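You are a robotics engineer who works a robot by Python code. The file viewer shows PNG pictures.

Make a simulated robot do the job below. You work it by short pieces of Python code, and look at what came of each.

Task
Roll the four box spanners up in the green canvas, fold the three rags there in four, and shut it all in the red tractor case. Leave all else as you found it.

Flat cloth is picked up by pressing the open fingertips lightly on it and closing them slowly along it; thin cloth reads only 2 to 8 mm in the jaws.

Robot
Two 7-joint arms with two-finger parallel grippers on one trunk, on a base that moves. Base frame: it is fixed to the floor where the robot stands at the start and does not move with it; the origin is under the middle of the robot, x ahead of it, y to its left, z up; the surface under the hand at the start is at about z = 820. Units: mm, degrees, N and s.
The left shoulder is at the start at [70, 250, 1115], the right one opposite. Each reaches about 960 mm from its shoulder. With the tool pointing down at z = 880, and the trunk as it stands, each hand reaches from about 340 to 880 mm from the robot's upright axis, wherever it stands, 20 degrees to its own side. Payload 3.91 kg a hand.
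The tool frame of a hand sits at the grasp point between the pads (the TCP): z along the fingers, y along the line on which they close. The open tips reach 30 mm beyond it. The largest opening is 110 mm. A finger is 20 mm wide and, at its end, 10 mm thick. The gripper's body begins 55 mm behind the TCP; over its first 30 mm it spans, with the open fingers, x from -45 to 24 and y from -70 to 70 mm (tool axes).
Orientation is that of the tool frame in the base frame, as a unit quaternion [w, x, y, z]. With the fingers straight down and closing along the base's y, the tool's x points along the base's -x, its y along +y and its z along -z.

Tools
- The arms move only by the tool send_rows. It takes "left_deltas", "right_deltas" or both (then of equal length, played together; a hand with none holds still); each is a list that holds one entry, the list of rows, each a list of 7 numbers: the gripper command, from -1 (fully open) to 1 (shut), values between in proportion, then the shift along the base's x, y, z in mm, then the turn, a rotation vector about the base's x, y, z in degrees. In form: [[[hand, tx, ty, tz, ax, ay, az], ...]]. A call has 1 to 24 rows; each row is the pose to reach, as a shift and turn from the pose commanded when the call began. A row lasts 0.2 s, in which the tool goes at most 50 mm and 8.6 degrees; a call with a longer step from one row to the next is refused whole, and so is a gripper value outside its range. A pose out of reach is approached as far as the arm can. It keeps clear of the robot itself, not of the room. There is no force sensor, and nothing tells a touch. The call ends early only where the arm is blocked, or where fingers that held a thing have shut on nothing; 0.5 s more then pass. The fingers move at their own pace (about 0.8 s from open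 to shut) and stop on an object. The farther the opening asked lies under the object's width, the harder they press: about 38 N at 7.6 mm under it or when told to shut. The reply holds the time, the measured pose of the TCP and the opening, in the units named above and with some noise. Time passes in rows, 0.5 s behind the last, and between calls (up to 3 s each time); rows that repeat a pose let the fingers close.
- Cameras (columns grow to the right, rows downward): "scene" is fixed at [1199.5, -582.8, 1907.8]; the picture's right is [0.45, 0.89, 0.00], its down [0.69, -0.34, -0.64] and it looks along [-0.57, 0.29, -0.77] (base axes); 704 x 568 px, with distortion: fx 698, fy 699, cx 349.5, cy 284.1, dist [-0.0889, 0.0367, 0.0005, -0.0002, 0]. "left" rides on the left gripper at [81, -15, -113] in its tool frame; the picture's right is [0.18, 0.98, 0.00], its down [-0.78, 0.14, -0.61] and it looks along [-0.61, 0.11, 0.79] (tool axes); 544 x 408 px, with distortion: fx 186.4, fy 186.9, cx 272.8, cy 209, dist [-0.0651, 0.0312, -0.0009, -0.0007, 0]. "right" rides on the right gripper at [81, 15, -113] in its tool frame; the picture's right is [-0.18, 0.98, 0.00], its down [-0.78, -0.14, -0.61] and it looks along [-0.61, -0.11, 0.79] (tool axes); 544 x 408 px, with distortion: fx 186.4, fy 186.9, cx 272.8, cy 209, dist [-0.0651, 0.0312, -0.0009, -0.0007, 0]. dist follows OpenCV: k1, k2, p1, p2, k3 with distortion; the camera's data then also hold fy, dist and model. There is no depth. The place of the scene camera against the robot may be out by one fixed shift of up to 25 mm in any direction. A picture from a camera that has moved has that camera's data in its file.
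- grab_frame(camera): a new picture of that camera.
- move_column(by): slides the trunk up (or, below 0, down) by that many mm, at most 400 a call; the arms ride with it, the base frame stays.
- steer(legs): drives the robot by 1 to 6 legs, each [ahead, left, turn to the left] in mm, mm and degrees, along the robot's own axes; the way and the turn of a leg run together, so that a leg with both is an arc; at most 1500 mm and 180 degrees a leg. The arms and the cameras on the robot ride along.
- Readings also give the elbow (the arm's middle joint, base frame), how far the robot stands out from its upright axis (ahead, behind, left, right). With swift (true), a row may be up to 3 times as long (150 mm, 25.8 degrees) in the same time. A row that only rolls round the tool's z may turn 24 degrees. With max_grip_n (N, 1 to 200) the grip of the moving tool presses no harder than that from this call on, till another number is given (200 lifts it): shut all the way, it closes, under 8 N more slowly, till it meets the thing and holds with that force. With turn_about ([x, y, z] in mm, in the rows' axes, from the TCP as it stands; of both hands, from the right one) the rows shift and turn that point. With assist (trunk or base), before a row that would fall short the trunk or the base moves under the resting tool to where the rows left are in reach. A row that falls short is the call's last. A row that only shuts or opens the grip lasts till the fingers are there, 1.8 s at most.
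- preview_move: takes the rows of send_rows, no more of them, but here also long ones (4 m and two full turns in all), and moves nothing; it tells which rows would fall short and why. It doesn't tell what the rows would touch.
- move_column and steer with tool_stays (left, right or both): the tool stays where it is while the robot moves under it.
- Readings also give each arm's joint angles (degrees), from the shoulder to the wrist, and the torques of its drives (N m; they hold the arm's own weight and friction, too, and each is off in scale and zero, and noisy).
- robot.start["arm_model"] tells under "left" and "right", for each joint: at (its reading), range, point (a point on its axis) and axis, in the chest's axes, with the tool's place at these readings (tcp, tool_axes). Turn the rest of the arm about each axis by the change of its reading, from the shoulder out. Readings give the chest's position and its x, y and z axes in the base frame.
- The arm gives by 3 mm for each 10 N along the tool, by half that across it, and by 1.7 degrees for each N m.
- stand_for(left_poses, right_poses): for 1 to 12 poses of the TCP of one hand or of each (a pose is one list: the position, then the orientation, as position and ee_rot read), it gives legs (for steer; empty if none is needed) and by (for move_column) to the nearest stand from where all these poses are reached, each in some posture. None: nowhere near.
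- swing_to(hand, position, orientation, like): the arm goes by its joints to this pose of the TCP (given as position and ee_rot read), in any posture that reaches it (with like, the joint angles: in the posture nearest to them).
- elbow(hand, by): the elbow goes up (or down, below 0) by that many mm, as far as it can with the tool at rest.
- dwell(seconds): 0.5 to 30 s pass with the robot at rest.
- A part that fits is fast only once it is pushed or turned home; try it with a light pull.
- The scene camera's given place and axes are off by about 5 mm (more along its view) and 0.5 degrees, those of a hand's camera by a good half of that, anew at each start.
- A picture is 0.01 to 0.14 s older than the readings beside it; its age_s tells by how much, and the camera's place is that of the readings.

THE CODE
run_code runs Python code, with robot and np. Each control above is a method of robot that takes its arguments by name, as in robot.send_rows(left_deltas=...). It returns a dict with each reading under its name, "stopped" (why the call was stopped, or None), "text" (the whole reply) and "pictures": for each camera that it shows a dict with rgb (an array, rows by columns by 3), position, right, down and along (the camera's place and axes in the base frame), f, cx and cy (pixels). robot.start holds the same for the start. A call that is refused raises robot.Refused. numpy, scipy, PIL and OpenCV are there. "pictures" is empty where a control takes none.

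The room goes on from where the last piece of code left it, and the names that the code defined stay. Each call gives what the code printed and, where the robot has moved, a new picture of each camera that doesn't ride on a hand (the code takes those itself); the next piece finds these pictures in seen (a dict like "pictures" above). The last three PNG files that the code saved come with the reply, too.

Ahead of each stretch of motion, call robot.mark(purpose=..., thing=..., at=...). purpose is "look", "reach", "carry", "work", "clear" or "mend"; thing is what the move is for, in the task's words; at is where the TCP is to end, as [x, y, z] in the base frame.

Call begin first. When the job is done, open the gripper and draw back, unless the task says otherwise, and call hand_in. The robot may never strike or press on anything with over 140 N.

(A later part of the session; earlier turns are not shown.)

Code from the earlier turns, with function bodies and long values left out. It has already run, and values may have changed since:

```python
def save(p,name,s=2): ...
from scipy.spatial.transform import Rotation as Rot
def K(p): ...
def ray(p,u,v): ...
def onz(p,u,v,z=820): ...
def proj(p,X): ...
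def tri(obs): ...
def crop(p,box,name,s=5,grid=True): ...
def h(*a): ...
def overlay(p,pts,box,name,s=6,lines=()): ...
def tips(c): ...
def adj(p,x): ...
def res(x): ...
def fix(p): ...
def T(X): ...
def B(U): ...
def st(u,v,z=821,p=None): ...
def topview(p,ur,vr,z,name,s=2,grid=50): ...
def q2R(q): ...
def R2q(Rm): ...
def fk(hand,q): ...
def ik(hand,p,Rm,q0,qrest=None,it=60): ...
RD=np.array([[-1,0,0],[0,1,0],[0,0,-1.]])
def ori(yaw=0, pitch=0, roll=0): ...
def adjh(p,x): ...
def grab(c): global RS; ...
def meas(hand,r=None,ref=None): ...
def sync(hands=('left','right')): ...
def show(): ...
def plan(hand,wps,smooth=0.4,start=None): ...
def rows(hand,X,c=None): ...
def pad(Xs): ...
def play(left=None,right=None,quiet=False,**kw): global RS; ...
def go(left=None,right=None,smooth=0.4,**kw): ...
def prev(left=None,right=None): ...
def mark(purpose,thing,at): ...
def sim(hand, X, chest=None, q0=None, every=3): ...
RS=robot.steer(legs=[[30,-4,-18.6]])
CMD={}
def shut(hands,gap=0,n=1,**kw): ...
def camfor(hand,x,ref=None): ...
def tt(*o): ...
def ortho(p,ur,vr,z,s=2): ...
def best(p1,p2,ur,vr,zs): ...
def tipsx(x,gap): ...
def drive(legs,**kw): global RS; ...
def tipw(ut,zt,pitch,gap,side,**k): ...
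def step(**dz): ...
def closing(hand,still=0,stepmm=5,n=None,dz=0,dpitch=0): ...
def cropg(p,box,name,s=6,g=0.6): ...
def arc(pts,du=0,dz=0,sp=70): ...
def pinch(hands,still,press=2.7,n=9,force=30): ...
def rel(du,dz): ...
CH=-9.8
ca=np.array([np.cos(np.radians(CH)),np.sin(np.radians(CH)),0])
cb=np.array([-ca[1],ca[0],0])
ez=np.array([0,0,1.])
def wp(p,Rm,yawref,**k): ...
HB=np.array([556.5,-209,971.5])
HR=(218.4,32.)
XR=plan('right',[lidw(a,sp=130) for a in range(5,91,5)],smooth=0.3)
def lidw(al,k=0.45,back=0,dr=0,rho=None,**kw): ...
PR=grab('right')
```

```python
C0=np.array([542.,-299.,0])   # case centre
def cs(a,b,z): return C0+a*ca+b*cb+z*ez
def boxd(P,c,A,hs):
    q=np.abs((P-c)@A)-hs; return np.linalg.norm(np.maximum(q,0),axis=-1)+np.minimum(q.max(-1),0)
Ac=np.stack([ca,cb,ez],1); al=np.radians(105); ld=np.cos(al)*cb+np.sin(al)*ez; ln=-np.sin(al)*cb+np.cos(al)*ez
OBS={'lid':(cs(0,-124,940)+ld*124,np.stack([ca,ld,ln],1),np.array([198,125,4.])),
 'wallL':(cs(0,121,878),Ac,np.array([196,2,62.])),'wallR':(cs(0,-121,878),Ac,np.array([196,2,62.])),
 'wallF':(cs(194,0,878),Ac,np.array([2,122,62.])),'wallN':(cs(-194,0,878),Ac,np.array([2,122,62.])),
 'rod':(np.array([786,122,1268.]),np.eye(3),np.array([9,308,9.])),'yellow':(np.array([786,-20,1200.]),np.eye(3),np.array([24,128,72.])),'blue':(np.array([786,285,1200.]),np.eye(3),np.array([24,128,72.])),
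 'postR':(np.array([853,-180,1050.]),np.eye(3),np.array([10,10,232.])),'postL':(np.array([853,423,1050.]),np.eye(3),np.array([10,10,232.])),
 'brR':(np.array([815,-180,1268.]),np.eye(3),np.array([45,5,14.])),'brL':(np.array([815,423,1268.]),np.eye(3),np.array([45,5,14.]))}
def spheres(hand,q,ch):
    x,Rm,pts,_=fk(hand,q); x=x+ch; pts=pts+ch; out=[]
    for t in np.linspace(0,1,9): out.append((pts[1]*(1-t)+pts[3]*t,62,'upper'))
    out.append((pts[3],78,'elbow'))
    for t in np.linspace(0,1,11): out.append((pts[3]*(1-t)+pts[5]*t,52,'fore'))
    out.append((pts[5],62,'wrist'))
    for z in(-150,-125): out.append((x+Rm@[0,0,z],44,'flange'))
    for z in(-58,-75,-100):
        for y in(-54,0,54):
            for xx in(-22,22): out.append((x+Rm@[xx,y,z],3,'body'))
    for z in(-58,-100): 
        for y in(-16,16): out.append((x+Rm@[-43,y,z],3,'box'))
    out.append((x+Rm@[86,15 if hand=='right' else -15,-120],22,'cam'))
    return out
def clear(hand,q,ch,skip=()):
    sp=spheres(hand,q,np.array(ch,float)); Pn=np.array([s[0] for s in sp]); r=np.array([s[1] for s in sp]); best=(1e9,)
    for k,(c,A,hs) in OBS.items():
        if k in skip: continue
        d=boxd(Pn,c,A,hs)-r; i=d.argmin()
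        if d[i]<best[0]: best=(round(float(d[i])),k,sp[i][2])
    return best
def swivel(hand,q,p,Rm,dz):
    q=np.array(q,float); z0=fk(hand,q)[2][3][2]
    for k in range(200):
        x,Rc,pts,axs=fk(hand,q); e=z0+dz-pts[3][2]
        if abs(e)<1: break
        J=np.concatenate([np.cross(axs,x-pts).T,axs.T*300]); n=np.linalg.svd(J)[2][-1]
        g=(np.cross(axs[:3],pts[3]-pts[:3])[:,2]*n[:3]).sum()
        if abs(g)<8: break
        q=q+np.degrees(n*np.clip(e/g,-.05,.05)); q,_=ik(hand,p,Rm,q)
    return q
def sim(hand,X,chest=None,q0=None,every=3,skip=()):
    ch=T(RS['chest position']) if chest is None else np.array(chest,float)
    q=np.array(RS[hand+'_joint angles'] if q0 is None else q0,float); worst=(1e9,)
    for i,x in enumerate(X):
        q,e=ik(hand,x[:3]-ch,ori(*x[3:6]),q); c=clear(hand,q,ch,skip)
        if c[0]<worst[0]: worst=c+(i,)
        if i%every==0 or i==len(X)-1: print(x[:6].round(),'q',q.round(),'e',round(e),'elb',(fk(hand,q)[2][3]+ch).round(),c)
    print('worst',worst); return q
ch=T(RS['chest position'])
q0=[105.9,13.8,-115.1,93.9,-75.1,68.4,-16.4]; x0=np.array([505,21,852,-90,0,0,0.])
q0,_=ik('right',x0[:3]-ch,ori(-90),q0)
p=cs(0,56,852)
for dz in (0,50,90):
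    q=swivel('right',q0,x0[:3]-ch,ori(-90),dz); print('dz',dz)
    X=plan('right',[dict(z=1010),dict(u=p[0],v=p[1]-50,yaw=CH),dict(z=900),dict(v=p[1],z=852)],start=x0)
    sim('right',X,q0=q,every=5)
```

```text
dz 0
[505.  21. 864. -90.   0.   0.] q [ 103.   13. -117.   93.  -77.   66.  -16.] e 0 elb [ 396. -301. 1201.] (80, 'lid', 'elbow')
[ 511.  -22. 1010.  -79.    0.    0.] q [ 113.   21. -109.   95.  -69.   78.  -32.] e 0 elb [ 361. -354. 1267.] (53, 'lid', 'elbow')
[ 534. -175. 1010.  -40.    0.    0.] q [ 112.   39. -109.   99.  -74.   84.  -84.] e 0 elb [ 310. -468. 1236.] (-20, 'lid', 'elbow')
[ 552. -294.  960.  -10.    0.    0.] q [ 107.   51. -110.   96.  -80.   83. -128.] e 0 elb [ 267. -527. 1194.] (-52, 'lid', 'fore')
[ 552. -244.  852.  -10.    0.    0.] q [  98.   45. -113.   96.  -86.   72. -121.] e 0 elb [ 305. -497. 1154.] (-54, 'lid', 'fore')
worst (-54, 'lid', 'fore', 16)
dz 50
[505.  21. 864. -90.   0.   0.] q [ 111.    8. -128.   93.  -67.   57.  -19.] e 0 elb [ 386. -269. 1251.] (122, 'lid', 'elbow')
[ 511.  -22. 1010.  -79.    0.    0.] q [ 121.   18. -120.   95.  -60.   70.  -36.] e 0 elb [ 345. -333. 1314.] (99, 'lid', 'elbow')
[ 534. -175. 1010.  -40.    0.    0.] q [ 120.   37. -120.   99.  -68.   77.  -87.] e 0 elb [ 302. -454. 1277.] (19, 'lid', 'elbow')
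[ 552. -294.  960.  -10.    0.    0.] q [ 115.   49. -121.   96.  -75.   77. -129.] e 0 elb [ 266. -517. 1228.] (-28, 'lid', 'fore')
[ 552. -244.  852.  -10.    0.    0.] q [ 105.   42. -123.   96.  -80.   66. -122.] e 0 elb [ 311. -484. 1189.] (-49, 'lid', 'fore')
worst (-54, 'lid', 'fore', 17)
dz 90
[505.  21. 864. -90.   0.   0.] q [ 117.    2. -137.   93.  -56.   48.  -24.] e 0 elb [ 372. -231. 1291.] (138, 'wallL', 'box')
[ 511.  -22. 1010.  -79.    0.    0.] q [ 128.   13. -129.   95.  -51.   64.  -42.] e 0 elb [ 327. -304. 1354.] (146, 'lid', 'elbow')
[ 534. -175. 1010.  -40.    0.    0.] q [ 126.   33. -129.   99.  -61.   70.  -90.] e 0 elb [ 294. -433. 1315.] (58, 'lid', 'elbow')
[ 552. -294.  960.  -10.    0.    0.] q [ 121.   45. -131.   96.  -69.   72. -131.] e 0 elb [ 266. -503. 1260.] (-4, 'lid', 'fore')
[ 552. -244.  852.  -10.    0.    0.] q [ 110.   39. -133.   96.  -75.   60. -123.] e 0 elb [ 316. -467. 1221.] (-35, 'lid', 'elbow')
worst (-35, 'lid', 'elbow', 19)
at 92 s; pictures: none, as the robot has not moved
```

```python
def casew(a,b,zt,yaw,tilt,**k):
    # fingertip centre at case coords (a,b,zt); tilt>0: hand's body leans toward +a
    Rm=Rot.from_rotvec(cb*np.radians(tilt)).as_matrix()@ori(yaw)
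    return wp(cs(a,b,zt)-30*Rm[:,2],Rm,yaw,**k)
def w2x(w,gap=0): return np.array([w['u'],w['v'],w['z'],w['yaw'],w['pitch'],w['roll'],gap])
crit={'roll0':casew(0,0,880,CH,0),'roll':casew(0,56,822,CH,0),
 'r1':casew(55,-45,830,CH-90,-35),'r2':casew(-60,-45,830,CH-90,-30),'r3':casew(-55,-45,830,CH-90,35),'r3s':casew(-180,-45,960,CH-90,0),'r1s':casew(180,-45,960,CH-90,0)}
def ikseq(hand,x,ch,q):
    return ik(hand,x[:3]-ch,ori(*x[3:6]),q,it=120)
for chx in ([-54,150,1120],[0,200,1120],[60,200,1120],[60,130,1270],[0,130,1270],[60,200,1270],[60,100,1370],[60,200,1370]):
    chx=np.array(chx,float); out=[]
    for k,w in crit.items():
        x=w2x(w); seed=[105,40,-125,90,-80,66,-120 if x[3]>-50 else -40]
        q,e=ikseq('right',x,chx,seed)
        if e>2: out.append(k+':unreach'); continue
        bestc=None
        for dz in(-40,0,30,60,100):
            qq=swivel('right',q,x[:3]-chx,ori(*x[3:6]),dz)
            if qq[2]<-142: continue
            c=clear('right',qq,chx,skip=('wallL','wallR','wallF','wallN'))
            if bestc is None or c[0]>bestc[0]: bestc=(c[0],c[2],int(qq[2]))
        out.append(f'{k}:{bestc}')
    print(chx,' '.join(out))
```

```text
[ -54.  150. 1120.] roll0:(7, 'fore', -137) roll:(1, 'elbow', -137) r1:(-29, 'fore', -132) r2:(8, 'fore', -136) r3:(-18, 'elbow', -128) r3s:(39, 'fore', -116) r1s:(56, 'box', -119)
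[   0.  200. 1120.] roll0:(4, 'fore', -129) roll:(9, 'elbow', -141) r1:(-15, 'fore', -134) r2:(20, 'fore', -45) r3:(-9, 'elbow', -131) r3s:(56, 'fore', -55) r1s:(56, 'box', -139)
[  60.  200. 1120.] roll0:(-13, 'fore', -130) roll:(-13, 'elbow', -132) r1:(-10, 'fore', -14) r2:(21, 'fore', -137) r3:(-29, 'elbow', -134) r3s:(56, 'box', -77) r1s:(29, 'elbow', -138)
[  60.  130. 1270.] roll0:(11, 'fore', -136) roll:(23, 'elbow', -136) r1:(-48, 'fore', -100) r2:(-1, 'fore', -24) r3:(-11, 'fore', -133) r3s:(41, 'fore', -134) r1s:(56, 'box', -138)
[   0.  130. 1270.] roll0:(20, 'fore', -132) roll:(20, 'elbow', -132) r1:(-36, 'fore', -132) r2:(0, 'fore', -93) r3:(-7, 'elbow', -130) r3s:(45, 'fore', -18) r1s:(56, 'box', -137)
[  60.  200. 1270.] roll0:(29, 'fore', -136) roll:(31, 'elbow', -136) r1:(-8, 'fore', -136) r2:(20, 'fore', -18) r3:(18, 'elbow', -134) r3s:(56, 'box', -134) r1s:(56, 'box', -125)
[  60.  100. 1370.] roll0:(43, 'fore', -137) roll:(59, 'fore', -136) r1:unreach r2:unreach r3:(10, 'fore', -131) r3s:(34, 'fore', -141) r1s:(56, 'box', -125)
[  60.  200. 1370.] roll0:(68, 'body', -136) roll:(92, 'fore', -136) r1:(4, 'fore', -102) r2:unreach r3:(28, 'wrist', -131) r3s:(56, 'box', -140) r1s:(56, 'box', -100)
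at 92 s; pictures: none, as the robot has not moved
```

```python
crit={'roll0':casew(-40,0,880,CH-180,0),'roll':casew(-40,-54,822,CH-180,0),
 'r1':casew(55,45,830,CH-90,-30),'r2':casew(-60,45,830,CH-90,-30),'r3':casew(-55,45,830,CH-90,30),'r3s':casew(-180,45,960,CH-90,0),'r1s':casew(180,45,960,CH-90,0)}
for chx in ([-54,120,1370],[0,150,1320],[60,150,1320],[60,150,1370],[60,200,1370],[60,150,1420],[30,200,1370]):
    chx=np.array(chx,float); out=[]
    for k,w in crit.items():
        x=w2x(w); seed=[95,35,-125,80,-80,50,40 if x[3]<-150 else -40]
        q,e=ikseq('right',x,chx,seed)
        if e>2: out.append(k+':unreach'); continue
        res_=[]
        for dz in(-30,0,30,60):
            qq=swivel('right',q,x[:3]-chx,ori(*x[3:6]),dz)
            if qq[2]<-143: continue
            c=clear('right',qq,chx,skip=('wallL','wallR','wallF','wallN'))
            res_.append((c[0],int(qq[2])))
        out.append(f'{k}:{res_[0]}{res_[-1]}')
    print(chx,' '.join(out))
```

```text
[ -54.  120. 1370.] roll0:(37, -122)(57, -135) roll:(-6, -118)(11, -134) r1:(27, -118)(56, -132) r2:(25, -118)(33, -132) r3:(34, -108)(64, -124) r3s:(87, -131)(101, -142) r1s:(36, -91)(36, -118)
[   0.  150. 1320.] roll0:(24, -125)(42, -139) roll:(-15, -122)(0, -138) r1:(10, -120)(37, -134) r2:(20, -120)(22, -138) r3:(11, -115)(45, -129) r3s:(74, -127)(74, -127) r1s:(36, -108)(36, -138)
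[  60.  150. 1320.] roll0:(16, -127)(16, -127) roll:(-23, -124)(-23, -124) r1:(-1, -120)(26, -135) r2:unreach r3:(8, -119)(43, -132) r3s:(64, -45)(64, -45) r1s:(36, -114)(36, -139)
[  60.  150. 1370.] roll0:(36, -127)(36, -127) roll:(-7, -123)(11, -142) r1:(15, -115)(58, -140) r2:unreach r3:(31, -116)(68, -131) r3s:(74, -110)(74, -110) r1s:(36, -113)(36, -140)
Traceback (most recent call last):
  File "code49", line 16, in <module>
    out.append(f'{k}:{res_[0]}{res_[-1]}')
                      ~~~~^^^
IndexError: list index out of range
at 92 s; pictures: none, as the robot has not moved
```

```python
print('shelf leg foot',st(492,262-45,0),st(461,160,0),'top corner',st(520,70,850),st(704,75,850))
print('near right leg',T(onz(PR,*h(165,180),0)),'far right leg',T(onz(PR,*h(310,348),0)))
def leanw(a,b,zt,yaw,lean,**k):
    Rm=Rot.from_rotvec(-ca*np.radians(lean)).as_matrix()@ori(yaw)
    return wp(cs(a,b,zt)-30*Rm[:,2],Rm,yaw,**k)
chx=np.array([36,150,1370.]); off=chx-T(RS['chest position'])
x1=w2x(lidw(104.3,dr=2,back=60)); q1,_=ik('right',x1[:3]-T(RS['chest position']),ori(*x1[3:6]),RS['right_joint angles'])
x1[:3]+=off; print(x1,q1)
X=plan('right',[dict(u=540,v=-150,z=1300,yaw=-50,pitch=0,roll=10),dict(u=505,v=21,z=1000,yaw=-90,roll=0),dict(z=852)],start=x1)
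q2=sim('right',X,chest=chx,q0=q1,every=5)
for dz in (0,60,100):
    print('dz',dz); q=swivel('right',q2,X[-1,:3]-chx,ori(-90),dz)
    X2=plan('right',[dict(z=1040),leanw(-40,-10,1010,CH-180,0),leanw(-40,-15,875,CH-180,8),leanw(-40,-66,826,CH-180,13)],start=X[-1])
    sim('right',X2,chest=chx,q0=q,every=6)
```

```text
shelf leg foot [-523.  632.    0.] [-870.9  594.3    0. ] top corner [-231.5  495.5  850. ] [-155.   993.6  850. ]
near right leg [ 354.9 -425.     0. ] far right leg [ 798.6 -439.5    0. ]
[ 586.6 -436.4 1450.1   -6.7   -7.1   46.5    0. ] [ 114.9   70.8  -91.2   57.7  -45.   108.9 -165.2]
[ 585. -426. 1445.   -8.   -7.   45.] q [ 115.   72.  -92.   61.  -46.  107. -163.] e 0 elb [ 233. -472. 1432.] (187, 'lid', 'elbow')
[ 555. -244. 1349.  -36.   -2.   22.] q [ 116.   73.  -99.  102.  -61.   91. -112.] e 0 elb [ 227. -475. 1429.] (187, 'lid', 'elbow')
[ 529.  -94. 1202.  -63.    0.    7.] q [ 108.   57. -109.  119.  -79.   76.  -58.] e 0 elb [ 326. -423. 1439.] (172, 'yellow', 'body')
[ 507.   11. 1011.  -88.    0.    1.] q [  90.   35. -118.  114. -102.   64.  -11.] e 0 elb [ 438. -316. 1365.] (159, 'lid', 'elbow')
[505.  21. 852. -90.   0.   0.] q [  75.   27. -123.   98. -113.   54.   -7.] e 0 elb [ 449. -268. 1267.] (138, 'wallL', 'box')
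worst (138, 'wallL', 'box', 18)
dz 0
[505.  21. 864. -90.   0.   0.] q [  76.   28. -123.  100. -113.   55.   -7.] e 0 elb [ 450. -272. 1274.] (138, 'wallL', 'box')
[ 504.  -23. 1040. -103.    0.    0.] q [  93.   41. -117.  118. -100.   67.    1.] e 0 elb [ 414. -349. 1381.] (151, 'lid', 'elbow')
[ 503. -174. 1040. -150.    0.    0.] q [  95.   63. -119.  118. -100.   67.   27.] e 0 elb [ 300. -447. 1378.] (119, 'lid', 'elbow')
[ 501. -302.  999. -190.    0.   -2.] q [  92.   73. -122.  109. -101.   64.   48.] e 0 elb [ 233. -477. 1366.] (66, 'lid', 'fore')
[ 492. -351.  855. -190.    2.  -13.] q [  78.   62. -128.   93. -113.   52.   56.] e 0 elb [ 295. -445. 1317.] (17, 'wallR', 'body')
worst (17, 'wallR', 'body', 23)
dz 60
[505.  21. 864. -90.   0.   0.] q [  87.   19. -140.  100. -106.   41.   -1.] e 0 elb [ 482. -218. 1336.] (138, 'wallL', 'box')
[ 504.  -23. 1040. -103.    0.    0.] q [ 108.   32. -137.  118.  -92.   50.    3.] e 0 elb [ 435. -299. 1466.] (183, 'wallL', 'box')
[ 503. -174. 1040. -150.    0.    0.] q [ 114.   53. -146.  118.  -93.   52.   29.] e 0 elb [ 335. -412. 1460.] (155, 'wallL', 'body')
[ 501. -302.  999. -190.    0.   -2.] q [ 111.   67. -146.  109.  -96.   55.   50.] e 0 elb [ 262. -464. 1414.] (84, 'lid', 'body')
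[ 492. -351.  855. -190.    2.  -13.] q [  89.   56. -146.   93. -108.   44.   60.] e 0 elb [ 334. -425. 1351.] (17, 'wallR', 'body')
worst (17, 'wallR', 'body', 23)
dz 100
[505.  21. 864. -90.   0.   0.] q [  90.   15. -146.  100. -103.   35.    2.] e 0 elb [ 492. -190. 1358.] (138, 'wallL', 'box')
[ 504.  -23. 1040. -103.    0.    0.] q [ 113.   27. -144.  118.  -89.   43.    3.] e 0 elb [ 441. -269. 1499.] (183, 'wallL', 'box')
[ 503. -174. 1040. -150.    0.    0.] q [ 114.   53. -146.  118.  -93.   52.   29.] e 0 elb [ 335. -412. 1460.] (155, 'wallL', 'body')
[ 501. -302.  999. -190.    0.   -2.] q [ 111.   67. -146.  109.  -96.   55.   50.] e 0 elb [ 262. -464. 1414.] (84, 'lid', 'body')
[ 492. -351.  855. -190.    2.  -13.] q [  89.   56. -146.   93. -108.   44.   60.] e 0 elb [ 334. -425. 1351.] (17, 'wallR', 'body')
worst (17, 'wallR', 'body', 23)
at 92 s; pictures: none, as the robot has not moved
```

```python
mark('clear','tractor case lid',w2x(lidw(104.5,dr=2,back=55)))
go(None,[lidw(104.6,dr=2,t=0.3),dict(gap=19,t=0.3),lidw(104.6,dr=2,back=55,sp=100)],smooth=0.2)
mark('reach','rolled canvas',[505,21,900])
RS=robot.move_column(by=250); sync()
drive([[90,130,0]]); show()
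```

```text
7 rows
left meas [559.3 289.2 950.4 -90.1   0.3  -0.1  43.9] cmd [560. 290. 950. -90.   0.   0.  44.] 
   q [107.0, 46.2, -110.6, 96.0, 101.1, -80.7, -43.2] elbow [ 292.5  544.9 1197.9] tq [19.88, -1.7, 10.39, -2.84, 0.03, -0.14, -0.03]
right meas [ 494.2 -562.8 1196.5   -6.6   -7.    46.8   19.2] cmd [ 495.3 -563.6 1195.8   -6.7   -7.2   46.6   19. ] 
   q [114.4, 71.8, -89.7, 60.3, -45.0, 108.2, -164.0] elbow [ 140.2 -604.8 1178.9] tq [15.61, -7.81, 8.49, 0.64, 0.54, -0.49, 0.03]
t 95.0 chest [ -55.1   18.8 1119.5] base [-50.0, 36.7, -18.7]
left meas [ 651.8  420.8 1200.7  -90.1   -0.1   -0.2   43.9] cmd [ 651.8  420.8 1200.7  -90.1   -0.1   -0.2   44. ] 
   q [107.3, 46.4, -110.8, 96.5, 100.9, -80.5, -42.9] elbow [ 382.9  677.5 1447.9] tq [20.71, -1.4, 10.15, -2.35, 0.01, -0.1, 0.13]
right meas [ 586.9 -431.5 1446.4   -6.6   -7.    46.8   19.2] cmd [ 586.9 -431.5 1446.4   -6.6   -7.    46.8   19. ] 
   q [116.5, 71.8, -92.7, 60.3, -44.1, 107.9, -164.4] elbow [ 230.9 -473.  1432. ] tq [16.41, -8.66, 8.63, 0.83, 0.49, -0.38, 0.07]
t 100.7 chest [  38.5  150.3 1368.4] base [81.7, 131.2, -18.9]
at 101 s; pictures: scene
```

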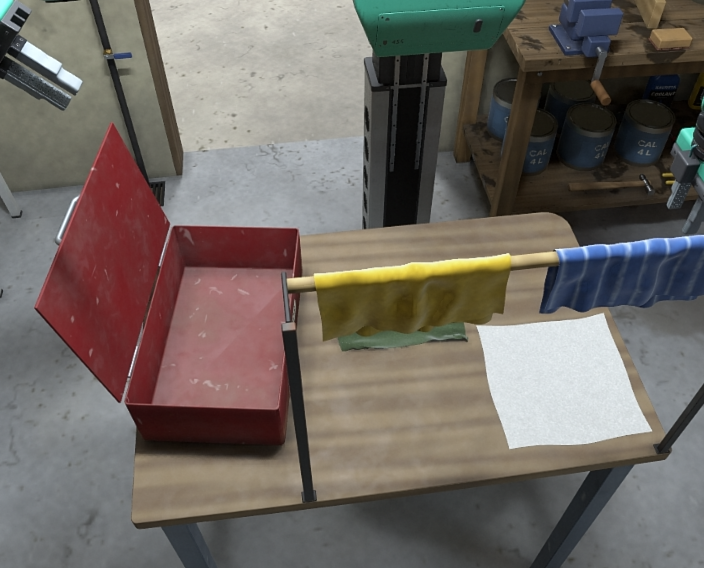

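```python
PL_rail,PR_rail=grab('left'),grab('right'); save(PL_rail,'left.png')
XR=plan('right',[dict(u=540,v=-150,z=1300,yaw=-50,pitch=0,roll=10),dict(u=505,v=21,z=1000,yaw=-90,roll=0,gap=72),dict(z=915,sp=150)])
XL=plan('left',[dict(u=640,v=410,z=1000,pitch=0,roll=0,yaw=-90,sp=100),dict(u=660,v=400,z=930,sp=80)])
sim('left',XL,every=8); prev(XL,XR)
mark('reach','rolled canvas',XR[-1])
play(XL,XR)
PR=grab('right'); save(PR,'right.png'); topview(PR,(420,620),(-130,170),840,'a.png',3,grid=20)
```

```text
[ 652.  421. 1195.  -90.   -0.   -0.] q [ 106.   46. -111.   96.  101.  -80.  -43.] e 0 elb [ 387.  674. 1445.] (54, 'blue', 'body')
[ 642.  412. 1041.  -90.   -0.   -0.] q [  94.   43. -116.   94.   91.  -66.  -40.] e 0 elb [ 410.  660. 1380.] (58, 'blue', 'wrist')
[660. 400. 930. -90.   0.   0.] q [  83.   35. -118.   82.   88.  -58.  -42.] e 0 elb [ 437.  619. 1318.] (40, 'blue', 'wrist')
worst (40, 'blue', 'wrist', 16)
every row is in reach
21 rows
left meas [660.2 401.1 929.2 -90.   -0.    0.3  43.9] cmd [660. 400. 930. -90.   0.   0.  44.] 
   q [83.2, 36.3, -117.7, 82.9, 87.5, -57.9, -41.0] elbow [ 433.9  622.9 1320. ] tq [22.04, 2.43, 9.22, -0.78, -0.02, -0.17, 0.03]
right meas [504.9  20.3 915.  -90.1   0.1  -0.3  72.6] cmd [505.  21. 915. -90.   0.   0.  72.] 
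   q [82.1, 30.1, -122.5, 107.0, -110.0, 58.2, -5.3] elbow [ 451.6 -285.9 1309. ] tq [21.93, 1.44, 8.09, 2.33, -0.17, -0.3, -0.01]
t 105.6 chest [  39.2  151.5 1368. ] base [81.6, 131.1, -19.0]
at 106 s; pictures: scene, left.png, right.png, a.png
```

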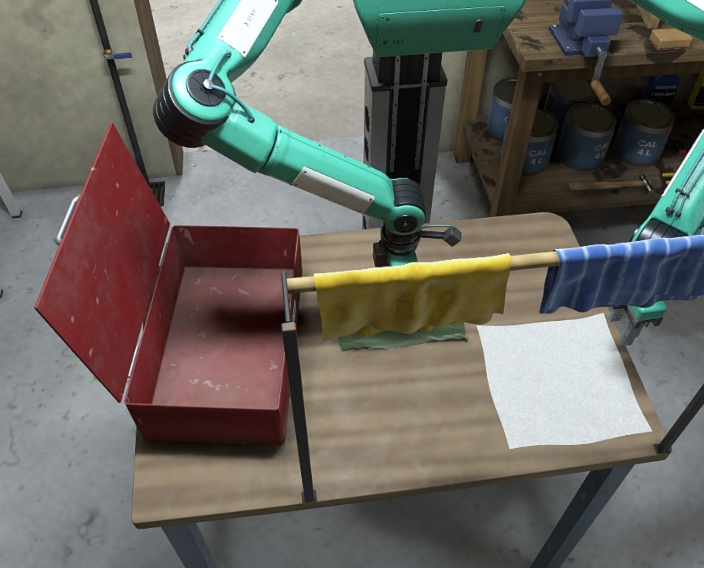

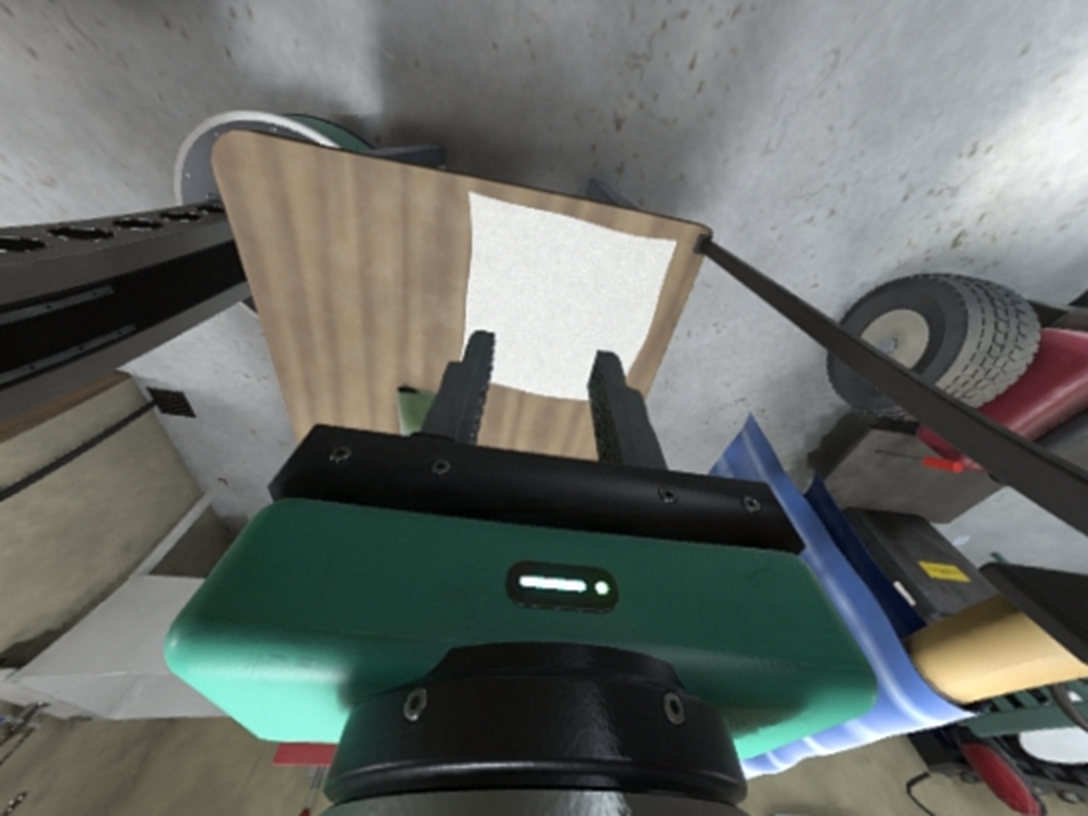

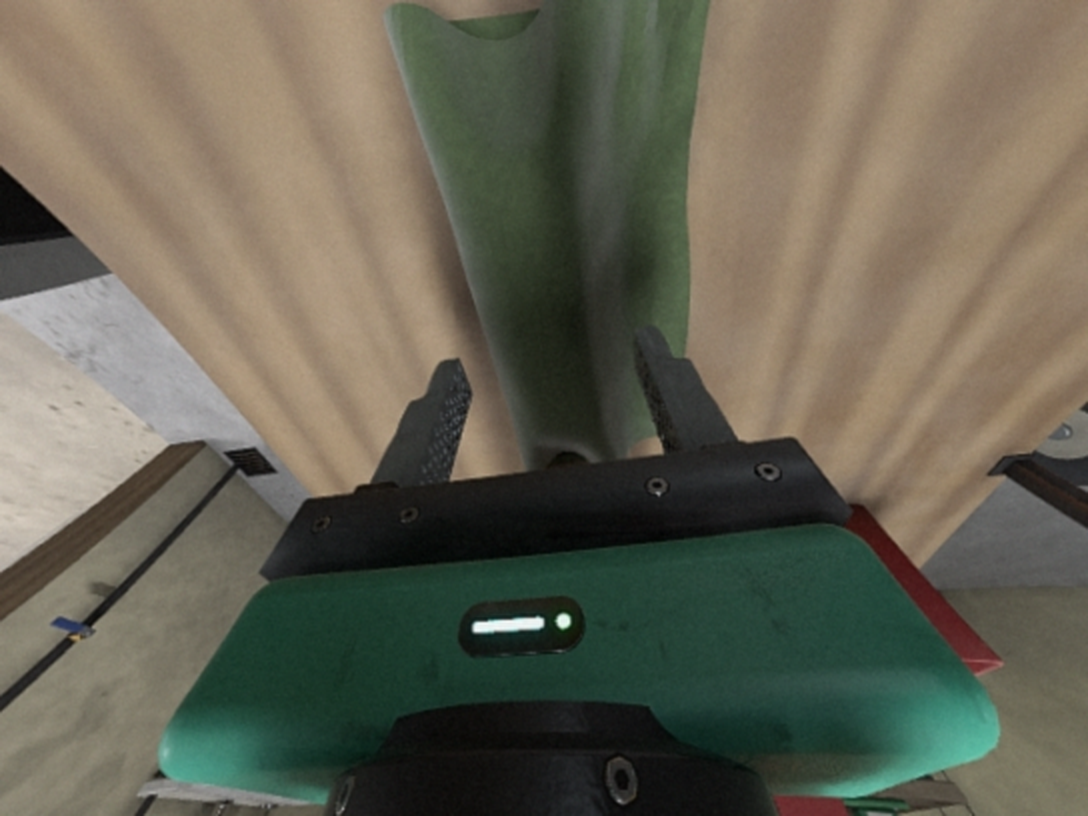

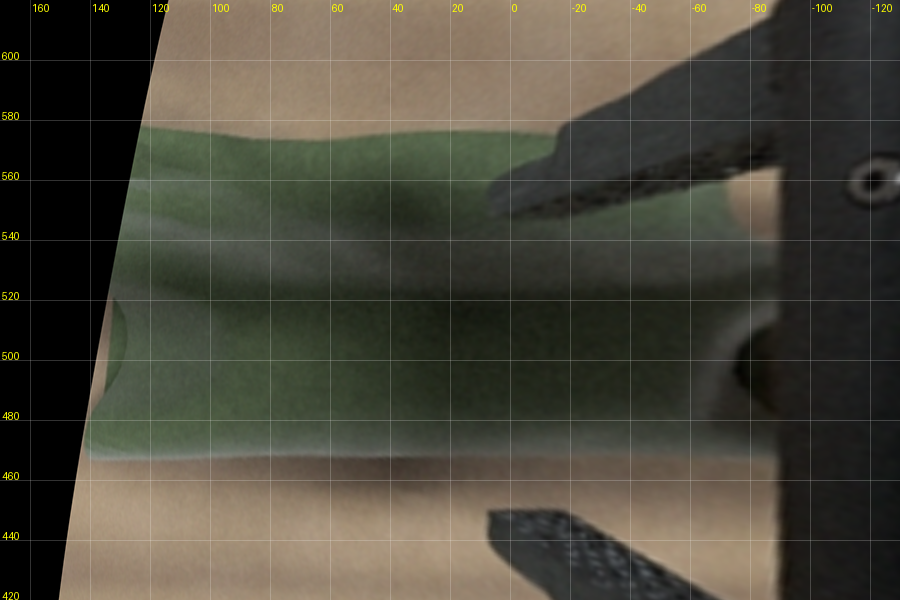

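```python
mark('reach','rolled canvas',[502,21,852])
go(None,[dict(u=502,z=885,sp=90),dict(z=852.5,sp=45)])
PRa=grab('right')
play(None,np.array([[*CMD['right'][:6],g] for g in (66,60,54,48,42,0)]),max_grip_n=20)
PR=grab('right'); save(PRa,'a.png'); save(PR,'right.png')
```

```text
8 rows
left meas [660.2 401.1 929.2 -90.   -0.    0.3  43.9] cmd [660. 400. 930. -90.   0.   0.  44.] 
   q [83.2, 36.3, -117.7, 82.9, 87.5, -57.9, -41.0] elbow [ 433.9  622.9 1320. ] tq [22.23, 2.39, 8.98, -1.47, 0.0, -0.16, 0.1]
right meas [502.1  20.3 852.3 -90.1   0.2  -0.4  69.5] cmd [502.   21.  852.5 -90.    0.    0.   72. ] 
   q [75.5, 27.7, -123.7, 100.2, -114.1, 54.6, -5.7] elbow [ 449.8 -270.7 1267.1] tq [22.2, 1.05, 7.97, 2.51, -0.07, -0.17, 0.04]
t 107.5 chest [  39.2  151.5 1368.1] base [81.6, 131.1, -19.0]
6 rows
left meas [660.2 401.2 929.2 -90.   -0.    0.3  43.9] cmd [660. 400. 930. -90.   0.   0.  44.] 
   q [83.2, 36.3, -117.7, 82.9, 87.5, -57.9, -41.0] elbow [ 433.9  622.9 1320. ] tq [21.78, 2.55, 8.66, -1.25, 0.09, -0.15, -0.02]
right meas [502.2  20.9 853.4 -90.1  -0.2  -0.1  43.9] cmd [502.   21.  852.5 -90.    0.    0.    0. ] 
   q [75.5, 27.8, -123.6, 100.5, -114.7, 54.6, -5.3] elbow [ 449.1 -272.  1267. ] tq [20.24, 1.88, 6.41, 3.02, 0.14, -0.11, 0.06]
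t 110.2 chest [  39.2  151.7 1368.1] base [81.6, 131.1, -19.0]
at 111 s; pictures: scene, a.png, right.png
```

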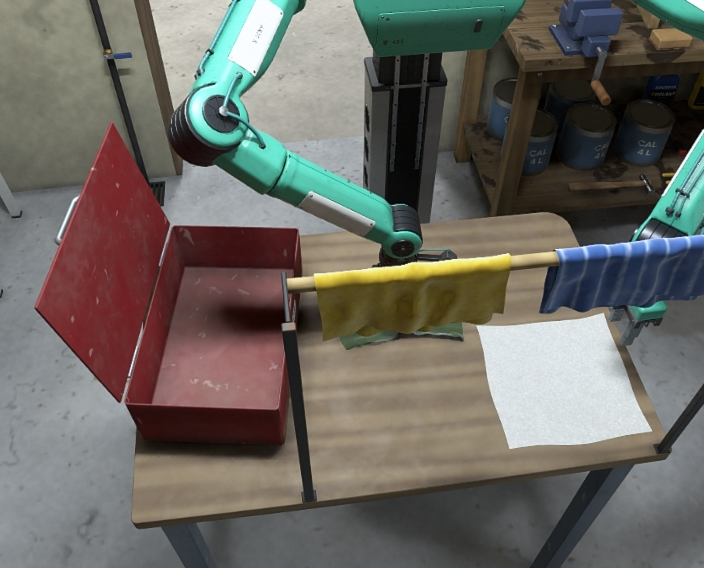

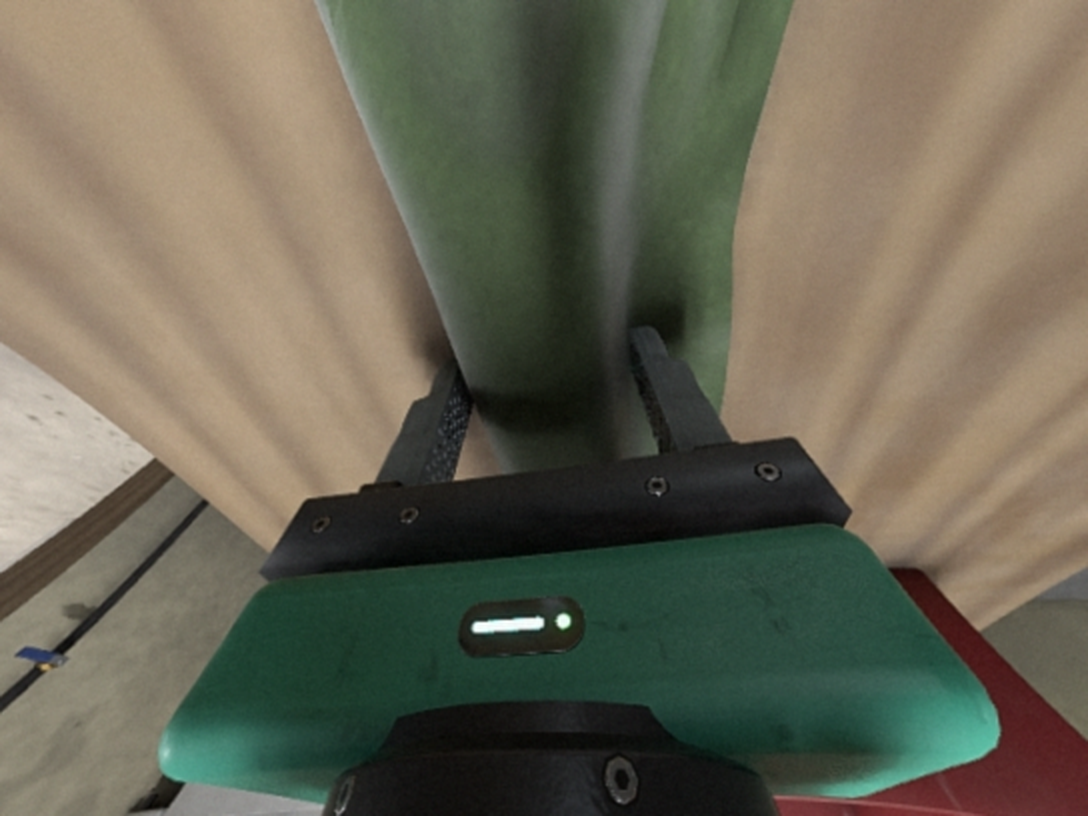

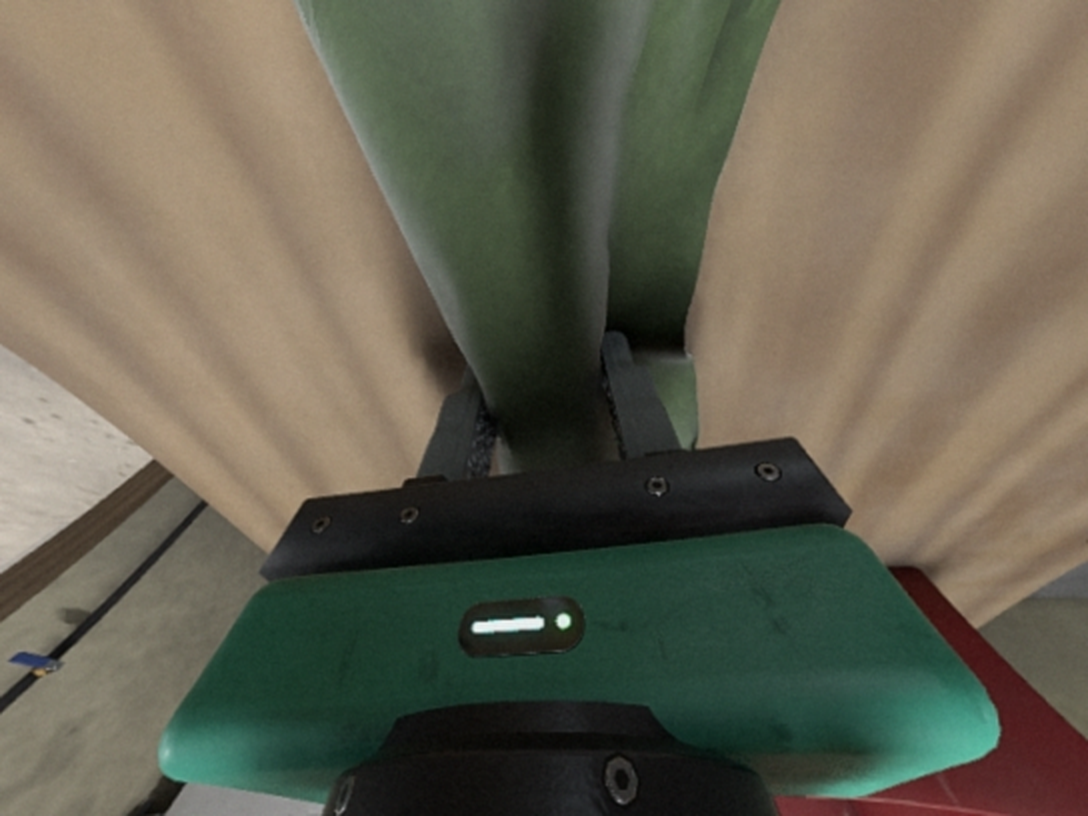

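```python
mark('mend','rolled canvas',[502,21,848])
c=CMD['right'].copy(); a=c.copy(); a[6]=54; b=a.copy(); b[2]=850; d=a.copy(); d[2]=848
play(None,np.array([a,b,d]))
```

```text
3 rows
left meas [660.2 401.1 929.2 -90.   -0.    0.3  43.9] cmd [660. 400. 930. -90.   0.   0.  44.] 
   q [83.1, 36.3, -117.7, 82.9, 87.5, -57.8, -41.0] elbow [ 434.2  622.1 1319.9] tq [22.3, 2.47, 8.64, -1.72, -0.02, -0.12, 0.02]
right meas [502.   20.6 847.7 -90.1   0.2  -0.3  53.7] cmd [502.  21. 848. -90.   0.   0.  54.] 
   q [75.7, 27.1, -124.6, 99.6, -113.9, 53.5, -5.5] elbow [ 451.9 -267.8 1268. ] tq [22.36, 1.86, 7.98, 2.55, -0.13, -0.12, 0.05]
t 112.9 chest [  39.3  151.7 1368.4] base [81.6, 131.1, -19.0]
at 113 s; pictures: scene
```

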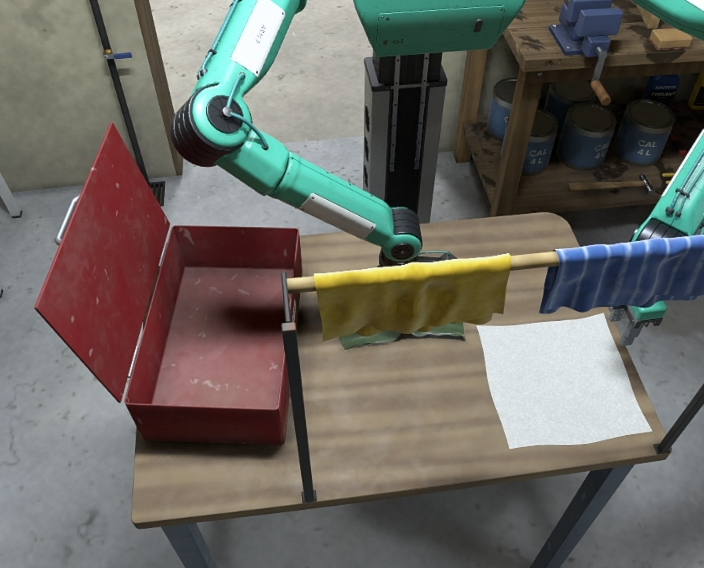

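```python
c=CMD['right'].copy(); a=c.copy(); a[2]=846; b=a.copy(); b[6]=48; d=a.copy(); d[6]=0
play(None,np.array([a,b,d]),max_grip_n=22)
mark('carry','rolled canvas',[502,21,920])
go(None,[dict(z=865,sp=50),dict(z=925,sp=110)])
PR,PL=grab('right'),grab('left'); save(PR,'right.png'); save(PL,'left.png')
```

```text
3 rows
left meas [660.2 401.3 929.1 -90.   -0.    0.3  43.9] cmd [660. 400. 930. -90.   0.   0.  44.] 
   q [83.1, 36.2, -117.7, 82.9, 87.5, -57.8, -41.1] elbow [ 434.2  622.1 1319.9] tq [21.98, 2.49, 8.53, -0.79, 0.05, -0.18, 0.04]
right meas [501.7  20.5 846.9 -90.1   0.2  -0.3  45.1] cmd [502.  21. 846. -90.   0.   0.   0.] 
   q [75.5, 27.1, -124.6, 99.5, -114.1, 53.4, -5.4] elbow [ 451.  -268.3 1267. ] tq [21.09, 2.41, 6.65, 2.24, 0.01, -0.08, -0.02]
t 114.3 chest [  39.   151.8 1368.4] base [81.6, 131.1, -19.0]
7 rows
left meas [660.4 401.  929.2 -90.   -0.    0.3  43.9] cmd [660. 400. 930. -90.   0.   0.  44.] 
   q [83.2, 36.3, -117.7, 83.0, 87.5, -57.8, -41.0] elbow [ 433.9  623.1 1320.1] tq [21.96, 2.43, 8.73, -0.99, -0.03, -0.16, 0.05]
right meas [501.6  20.5 925.1 -90.1   0.4  -0.1  43.7] cmd [502.  21. 925. -90.   0.   0.   0.] 
   q [82.6, 30.8, -121.7, 108.4, -109.4, 59.4, -5.3] elbow [ 450.  -290.6 1313.1] tq [23.72, 1.49, 9.85, 2.59, -0.04, -0.25, 0.01]
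t 116.8 chest [  39.7  151.4 1368.4] base [81.6, 131.1, -19.0]
at 118 s; pictures: scene, right.png, left.png
```

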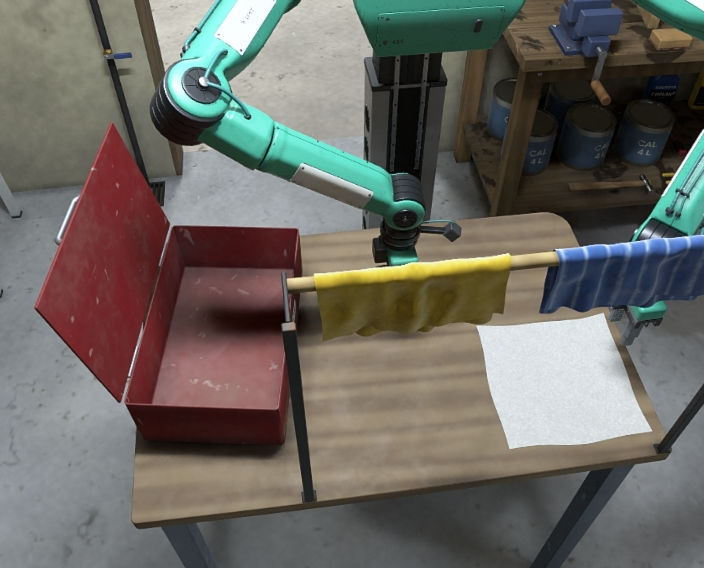

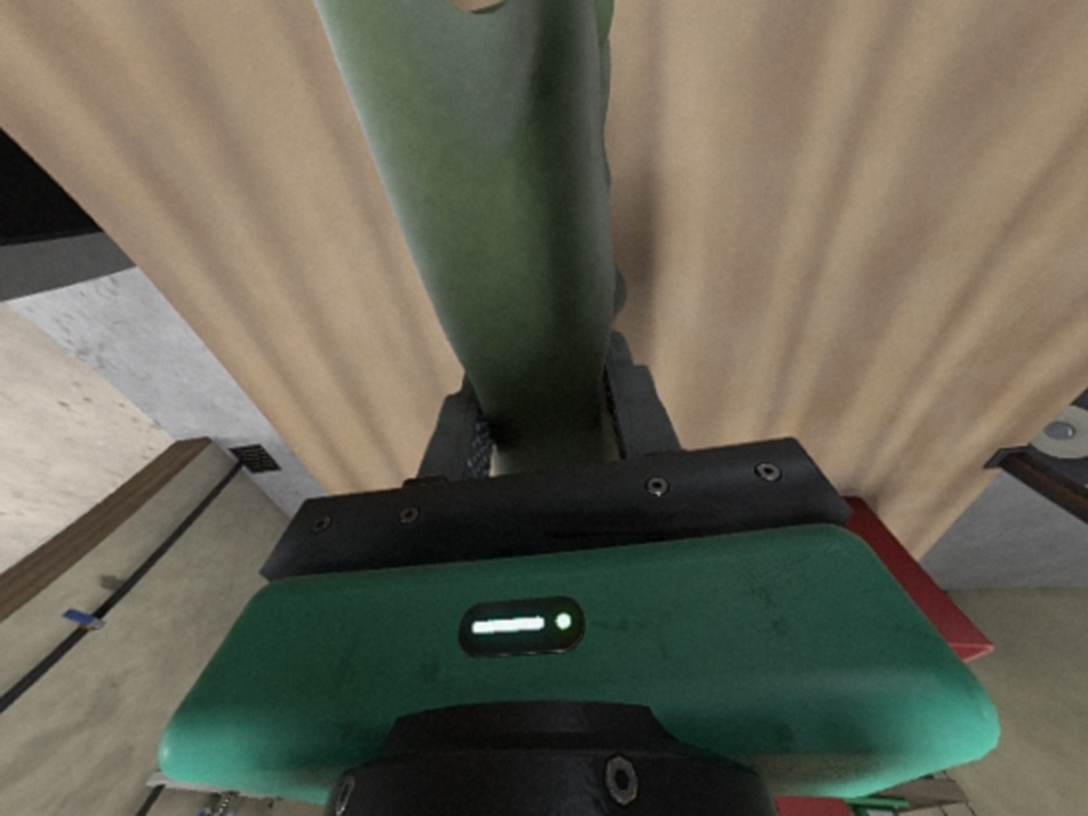

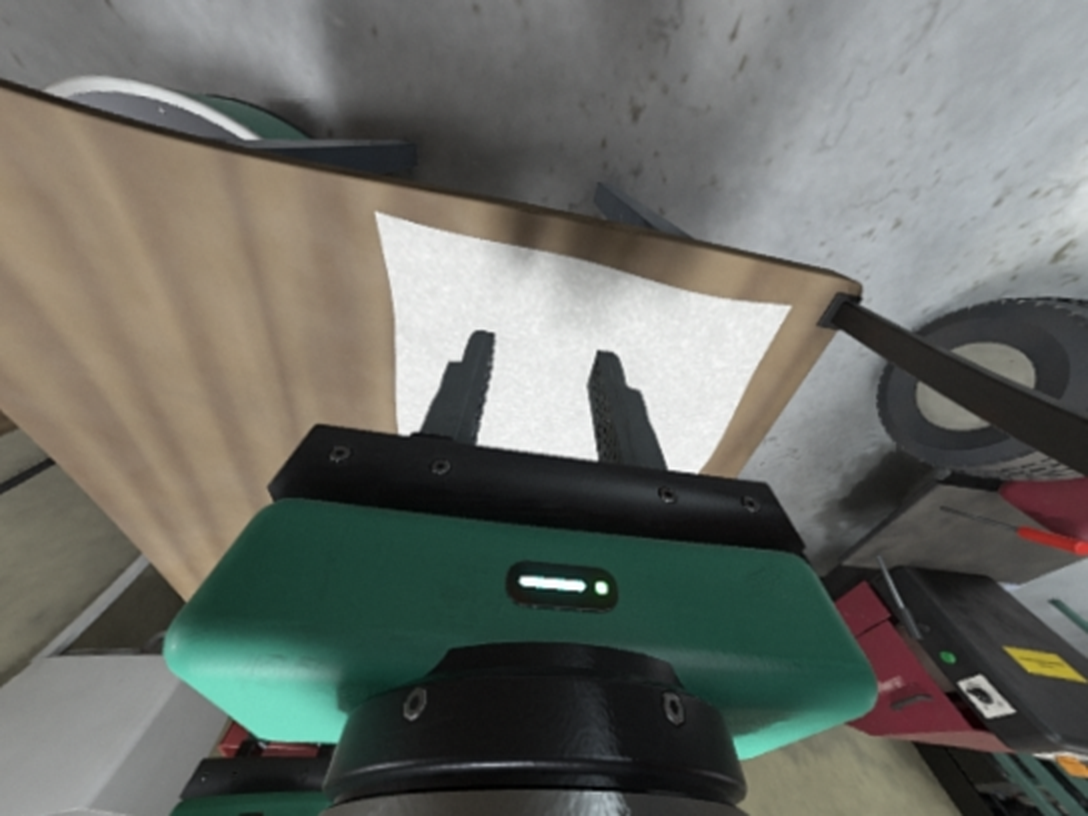

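```python
XR=plan('right',[dict(z=1030,v=5,yaw=-100,sp=170),dict(v=-130,z=1055,yaw=-140),leanw(-30,0,1015,CH-180,0),leanw(-30,-2,960,CH-180,0,sp=120)])
sim('right',XR,every=6); mark('carry','rolled canvas',w2x(leanw(-30,-66,822,CH-180,13)))
play(None,XR)
PR,PS=grab('right'),grab('scene'); save(PR,'right.png'); crop(PS,(90,180,330,460),'a.png',4)
```

```text
[502.  20. 934. -91.   0.   0.] q [  83.   32. -121.  109. -109.   59.   -5.] e 0 elb [ 452. -292. 1318.] (144, 'lid', 'elbow')
[ 502.  -71. 1044. -122.    0.    0.] q [  94.   49. -118.  120. -100.   67.   15.] e 0 elb [ 380. -389. 1380.] (132, 'lid', 'elbow')
[ 508. -226. 1049. -169.    0.    0.] q [  96.   70. -119.  116.  -98.   68.   37.] e 0 elb [ 262. -466. 1378.] (112, 'lid', 'fore')
[ 512. -296.  990. -190.    0.    0.] q [  91.   72. -121.  107.  -99.   61.   47.] e 0 elb [ 243. -474. 1362.] (63, 'lid', 'fore')
worst (63, 'lid', 'fore', 18)
19 rows
left meas [660.4 399.8 929.3 -90.   -0.    0.3  43.9] cmd [660. 400. 930. -90.   0.   0.  44.] 
   q [83.4, 36.1, -118.1, 82.8, 87.8, -57.6, -41.1] elbow [ 434.6  620.8 1320.9] tq [22.52, 2.18, 8.7, -0.91, 0.05, -0.13, 0.03]
right meas [ 512.6 -296.4  990.  -189.6    0.2   -0.    43.7] cmd [ 512.1 -295.9  990.  -189.8    0.     0.     0. ] 
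   q [90.9, 72.5, -120.5, 107.6, -99.6, 61.8, 47.0] elbow [ 238.4 -475.9 1361.2] tq [17.01, 0.17, 11.01, 1.12, -0.07, -0.2, 0.07]
t 122.3 chest [  39.1  149.8 1368.6] base [81.6, 131.1, -19.0]
at 123 s; pictures: scene, right.png, a.png
```

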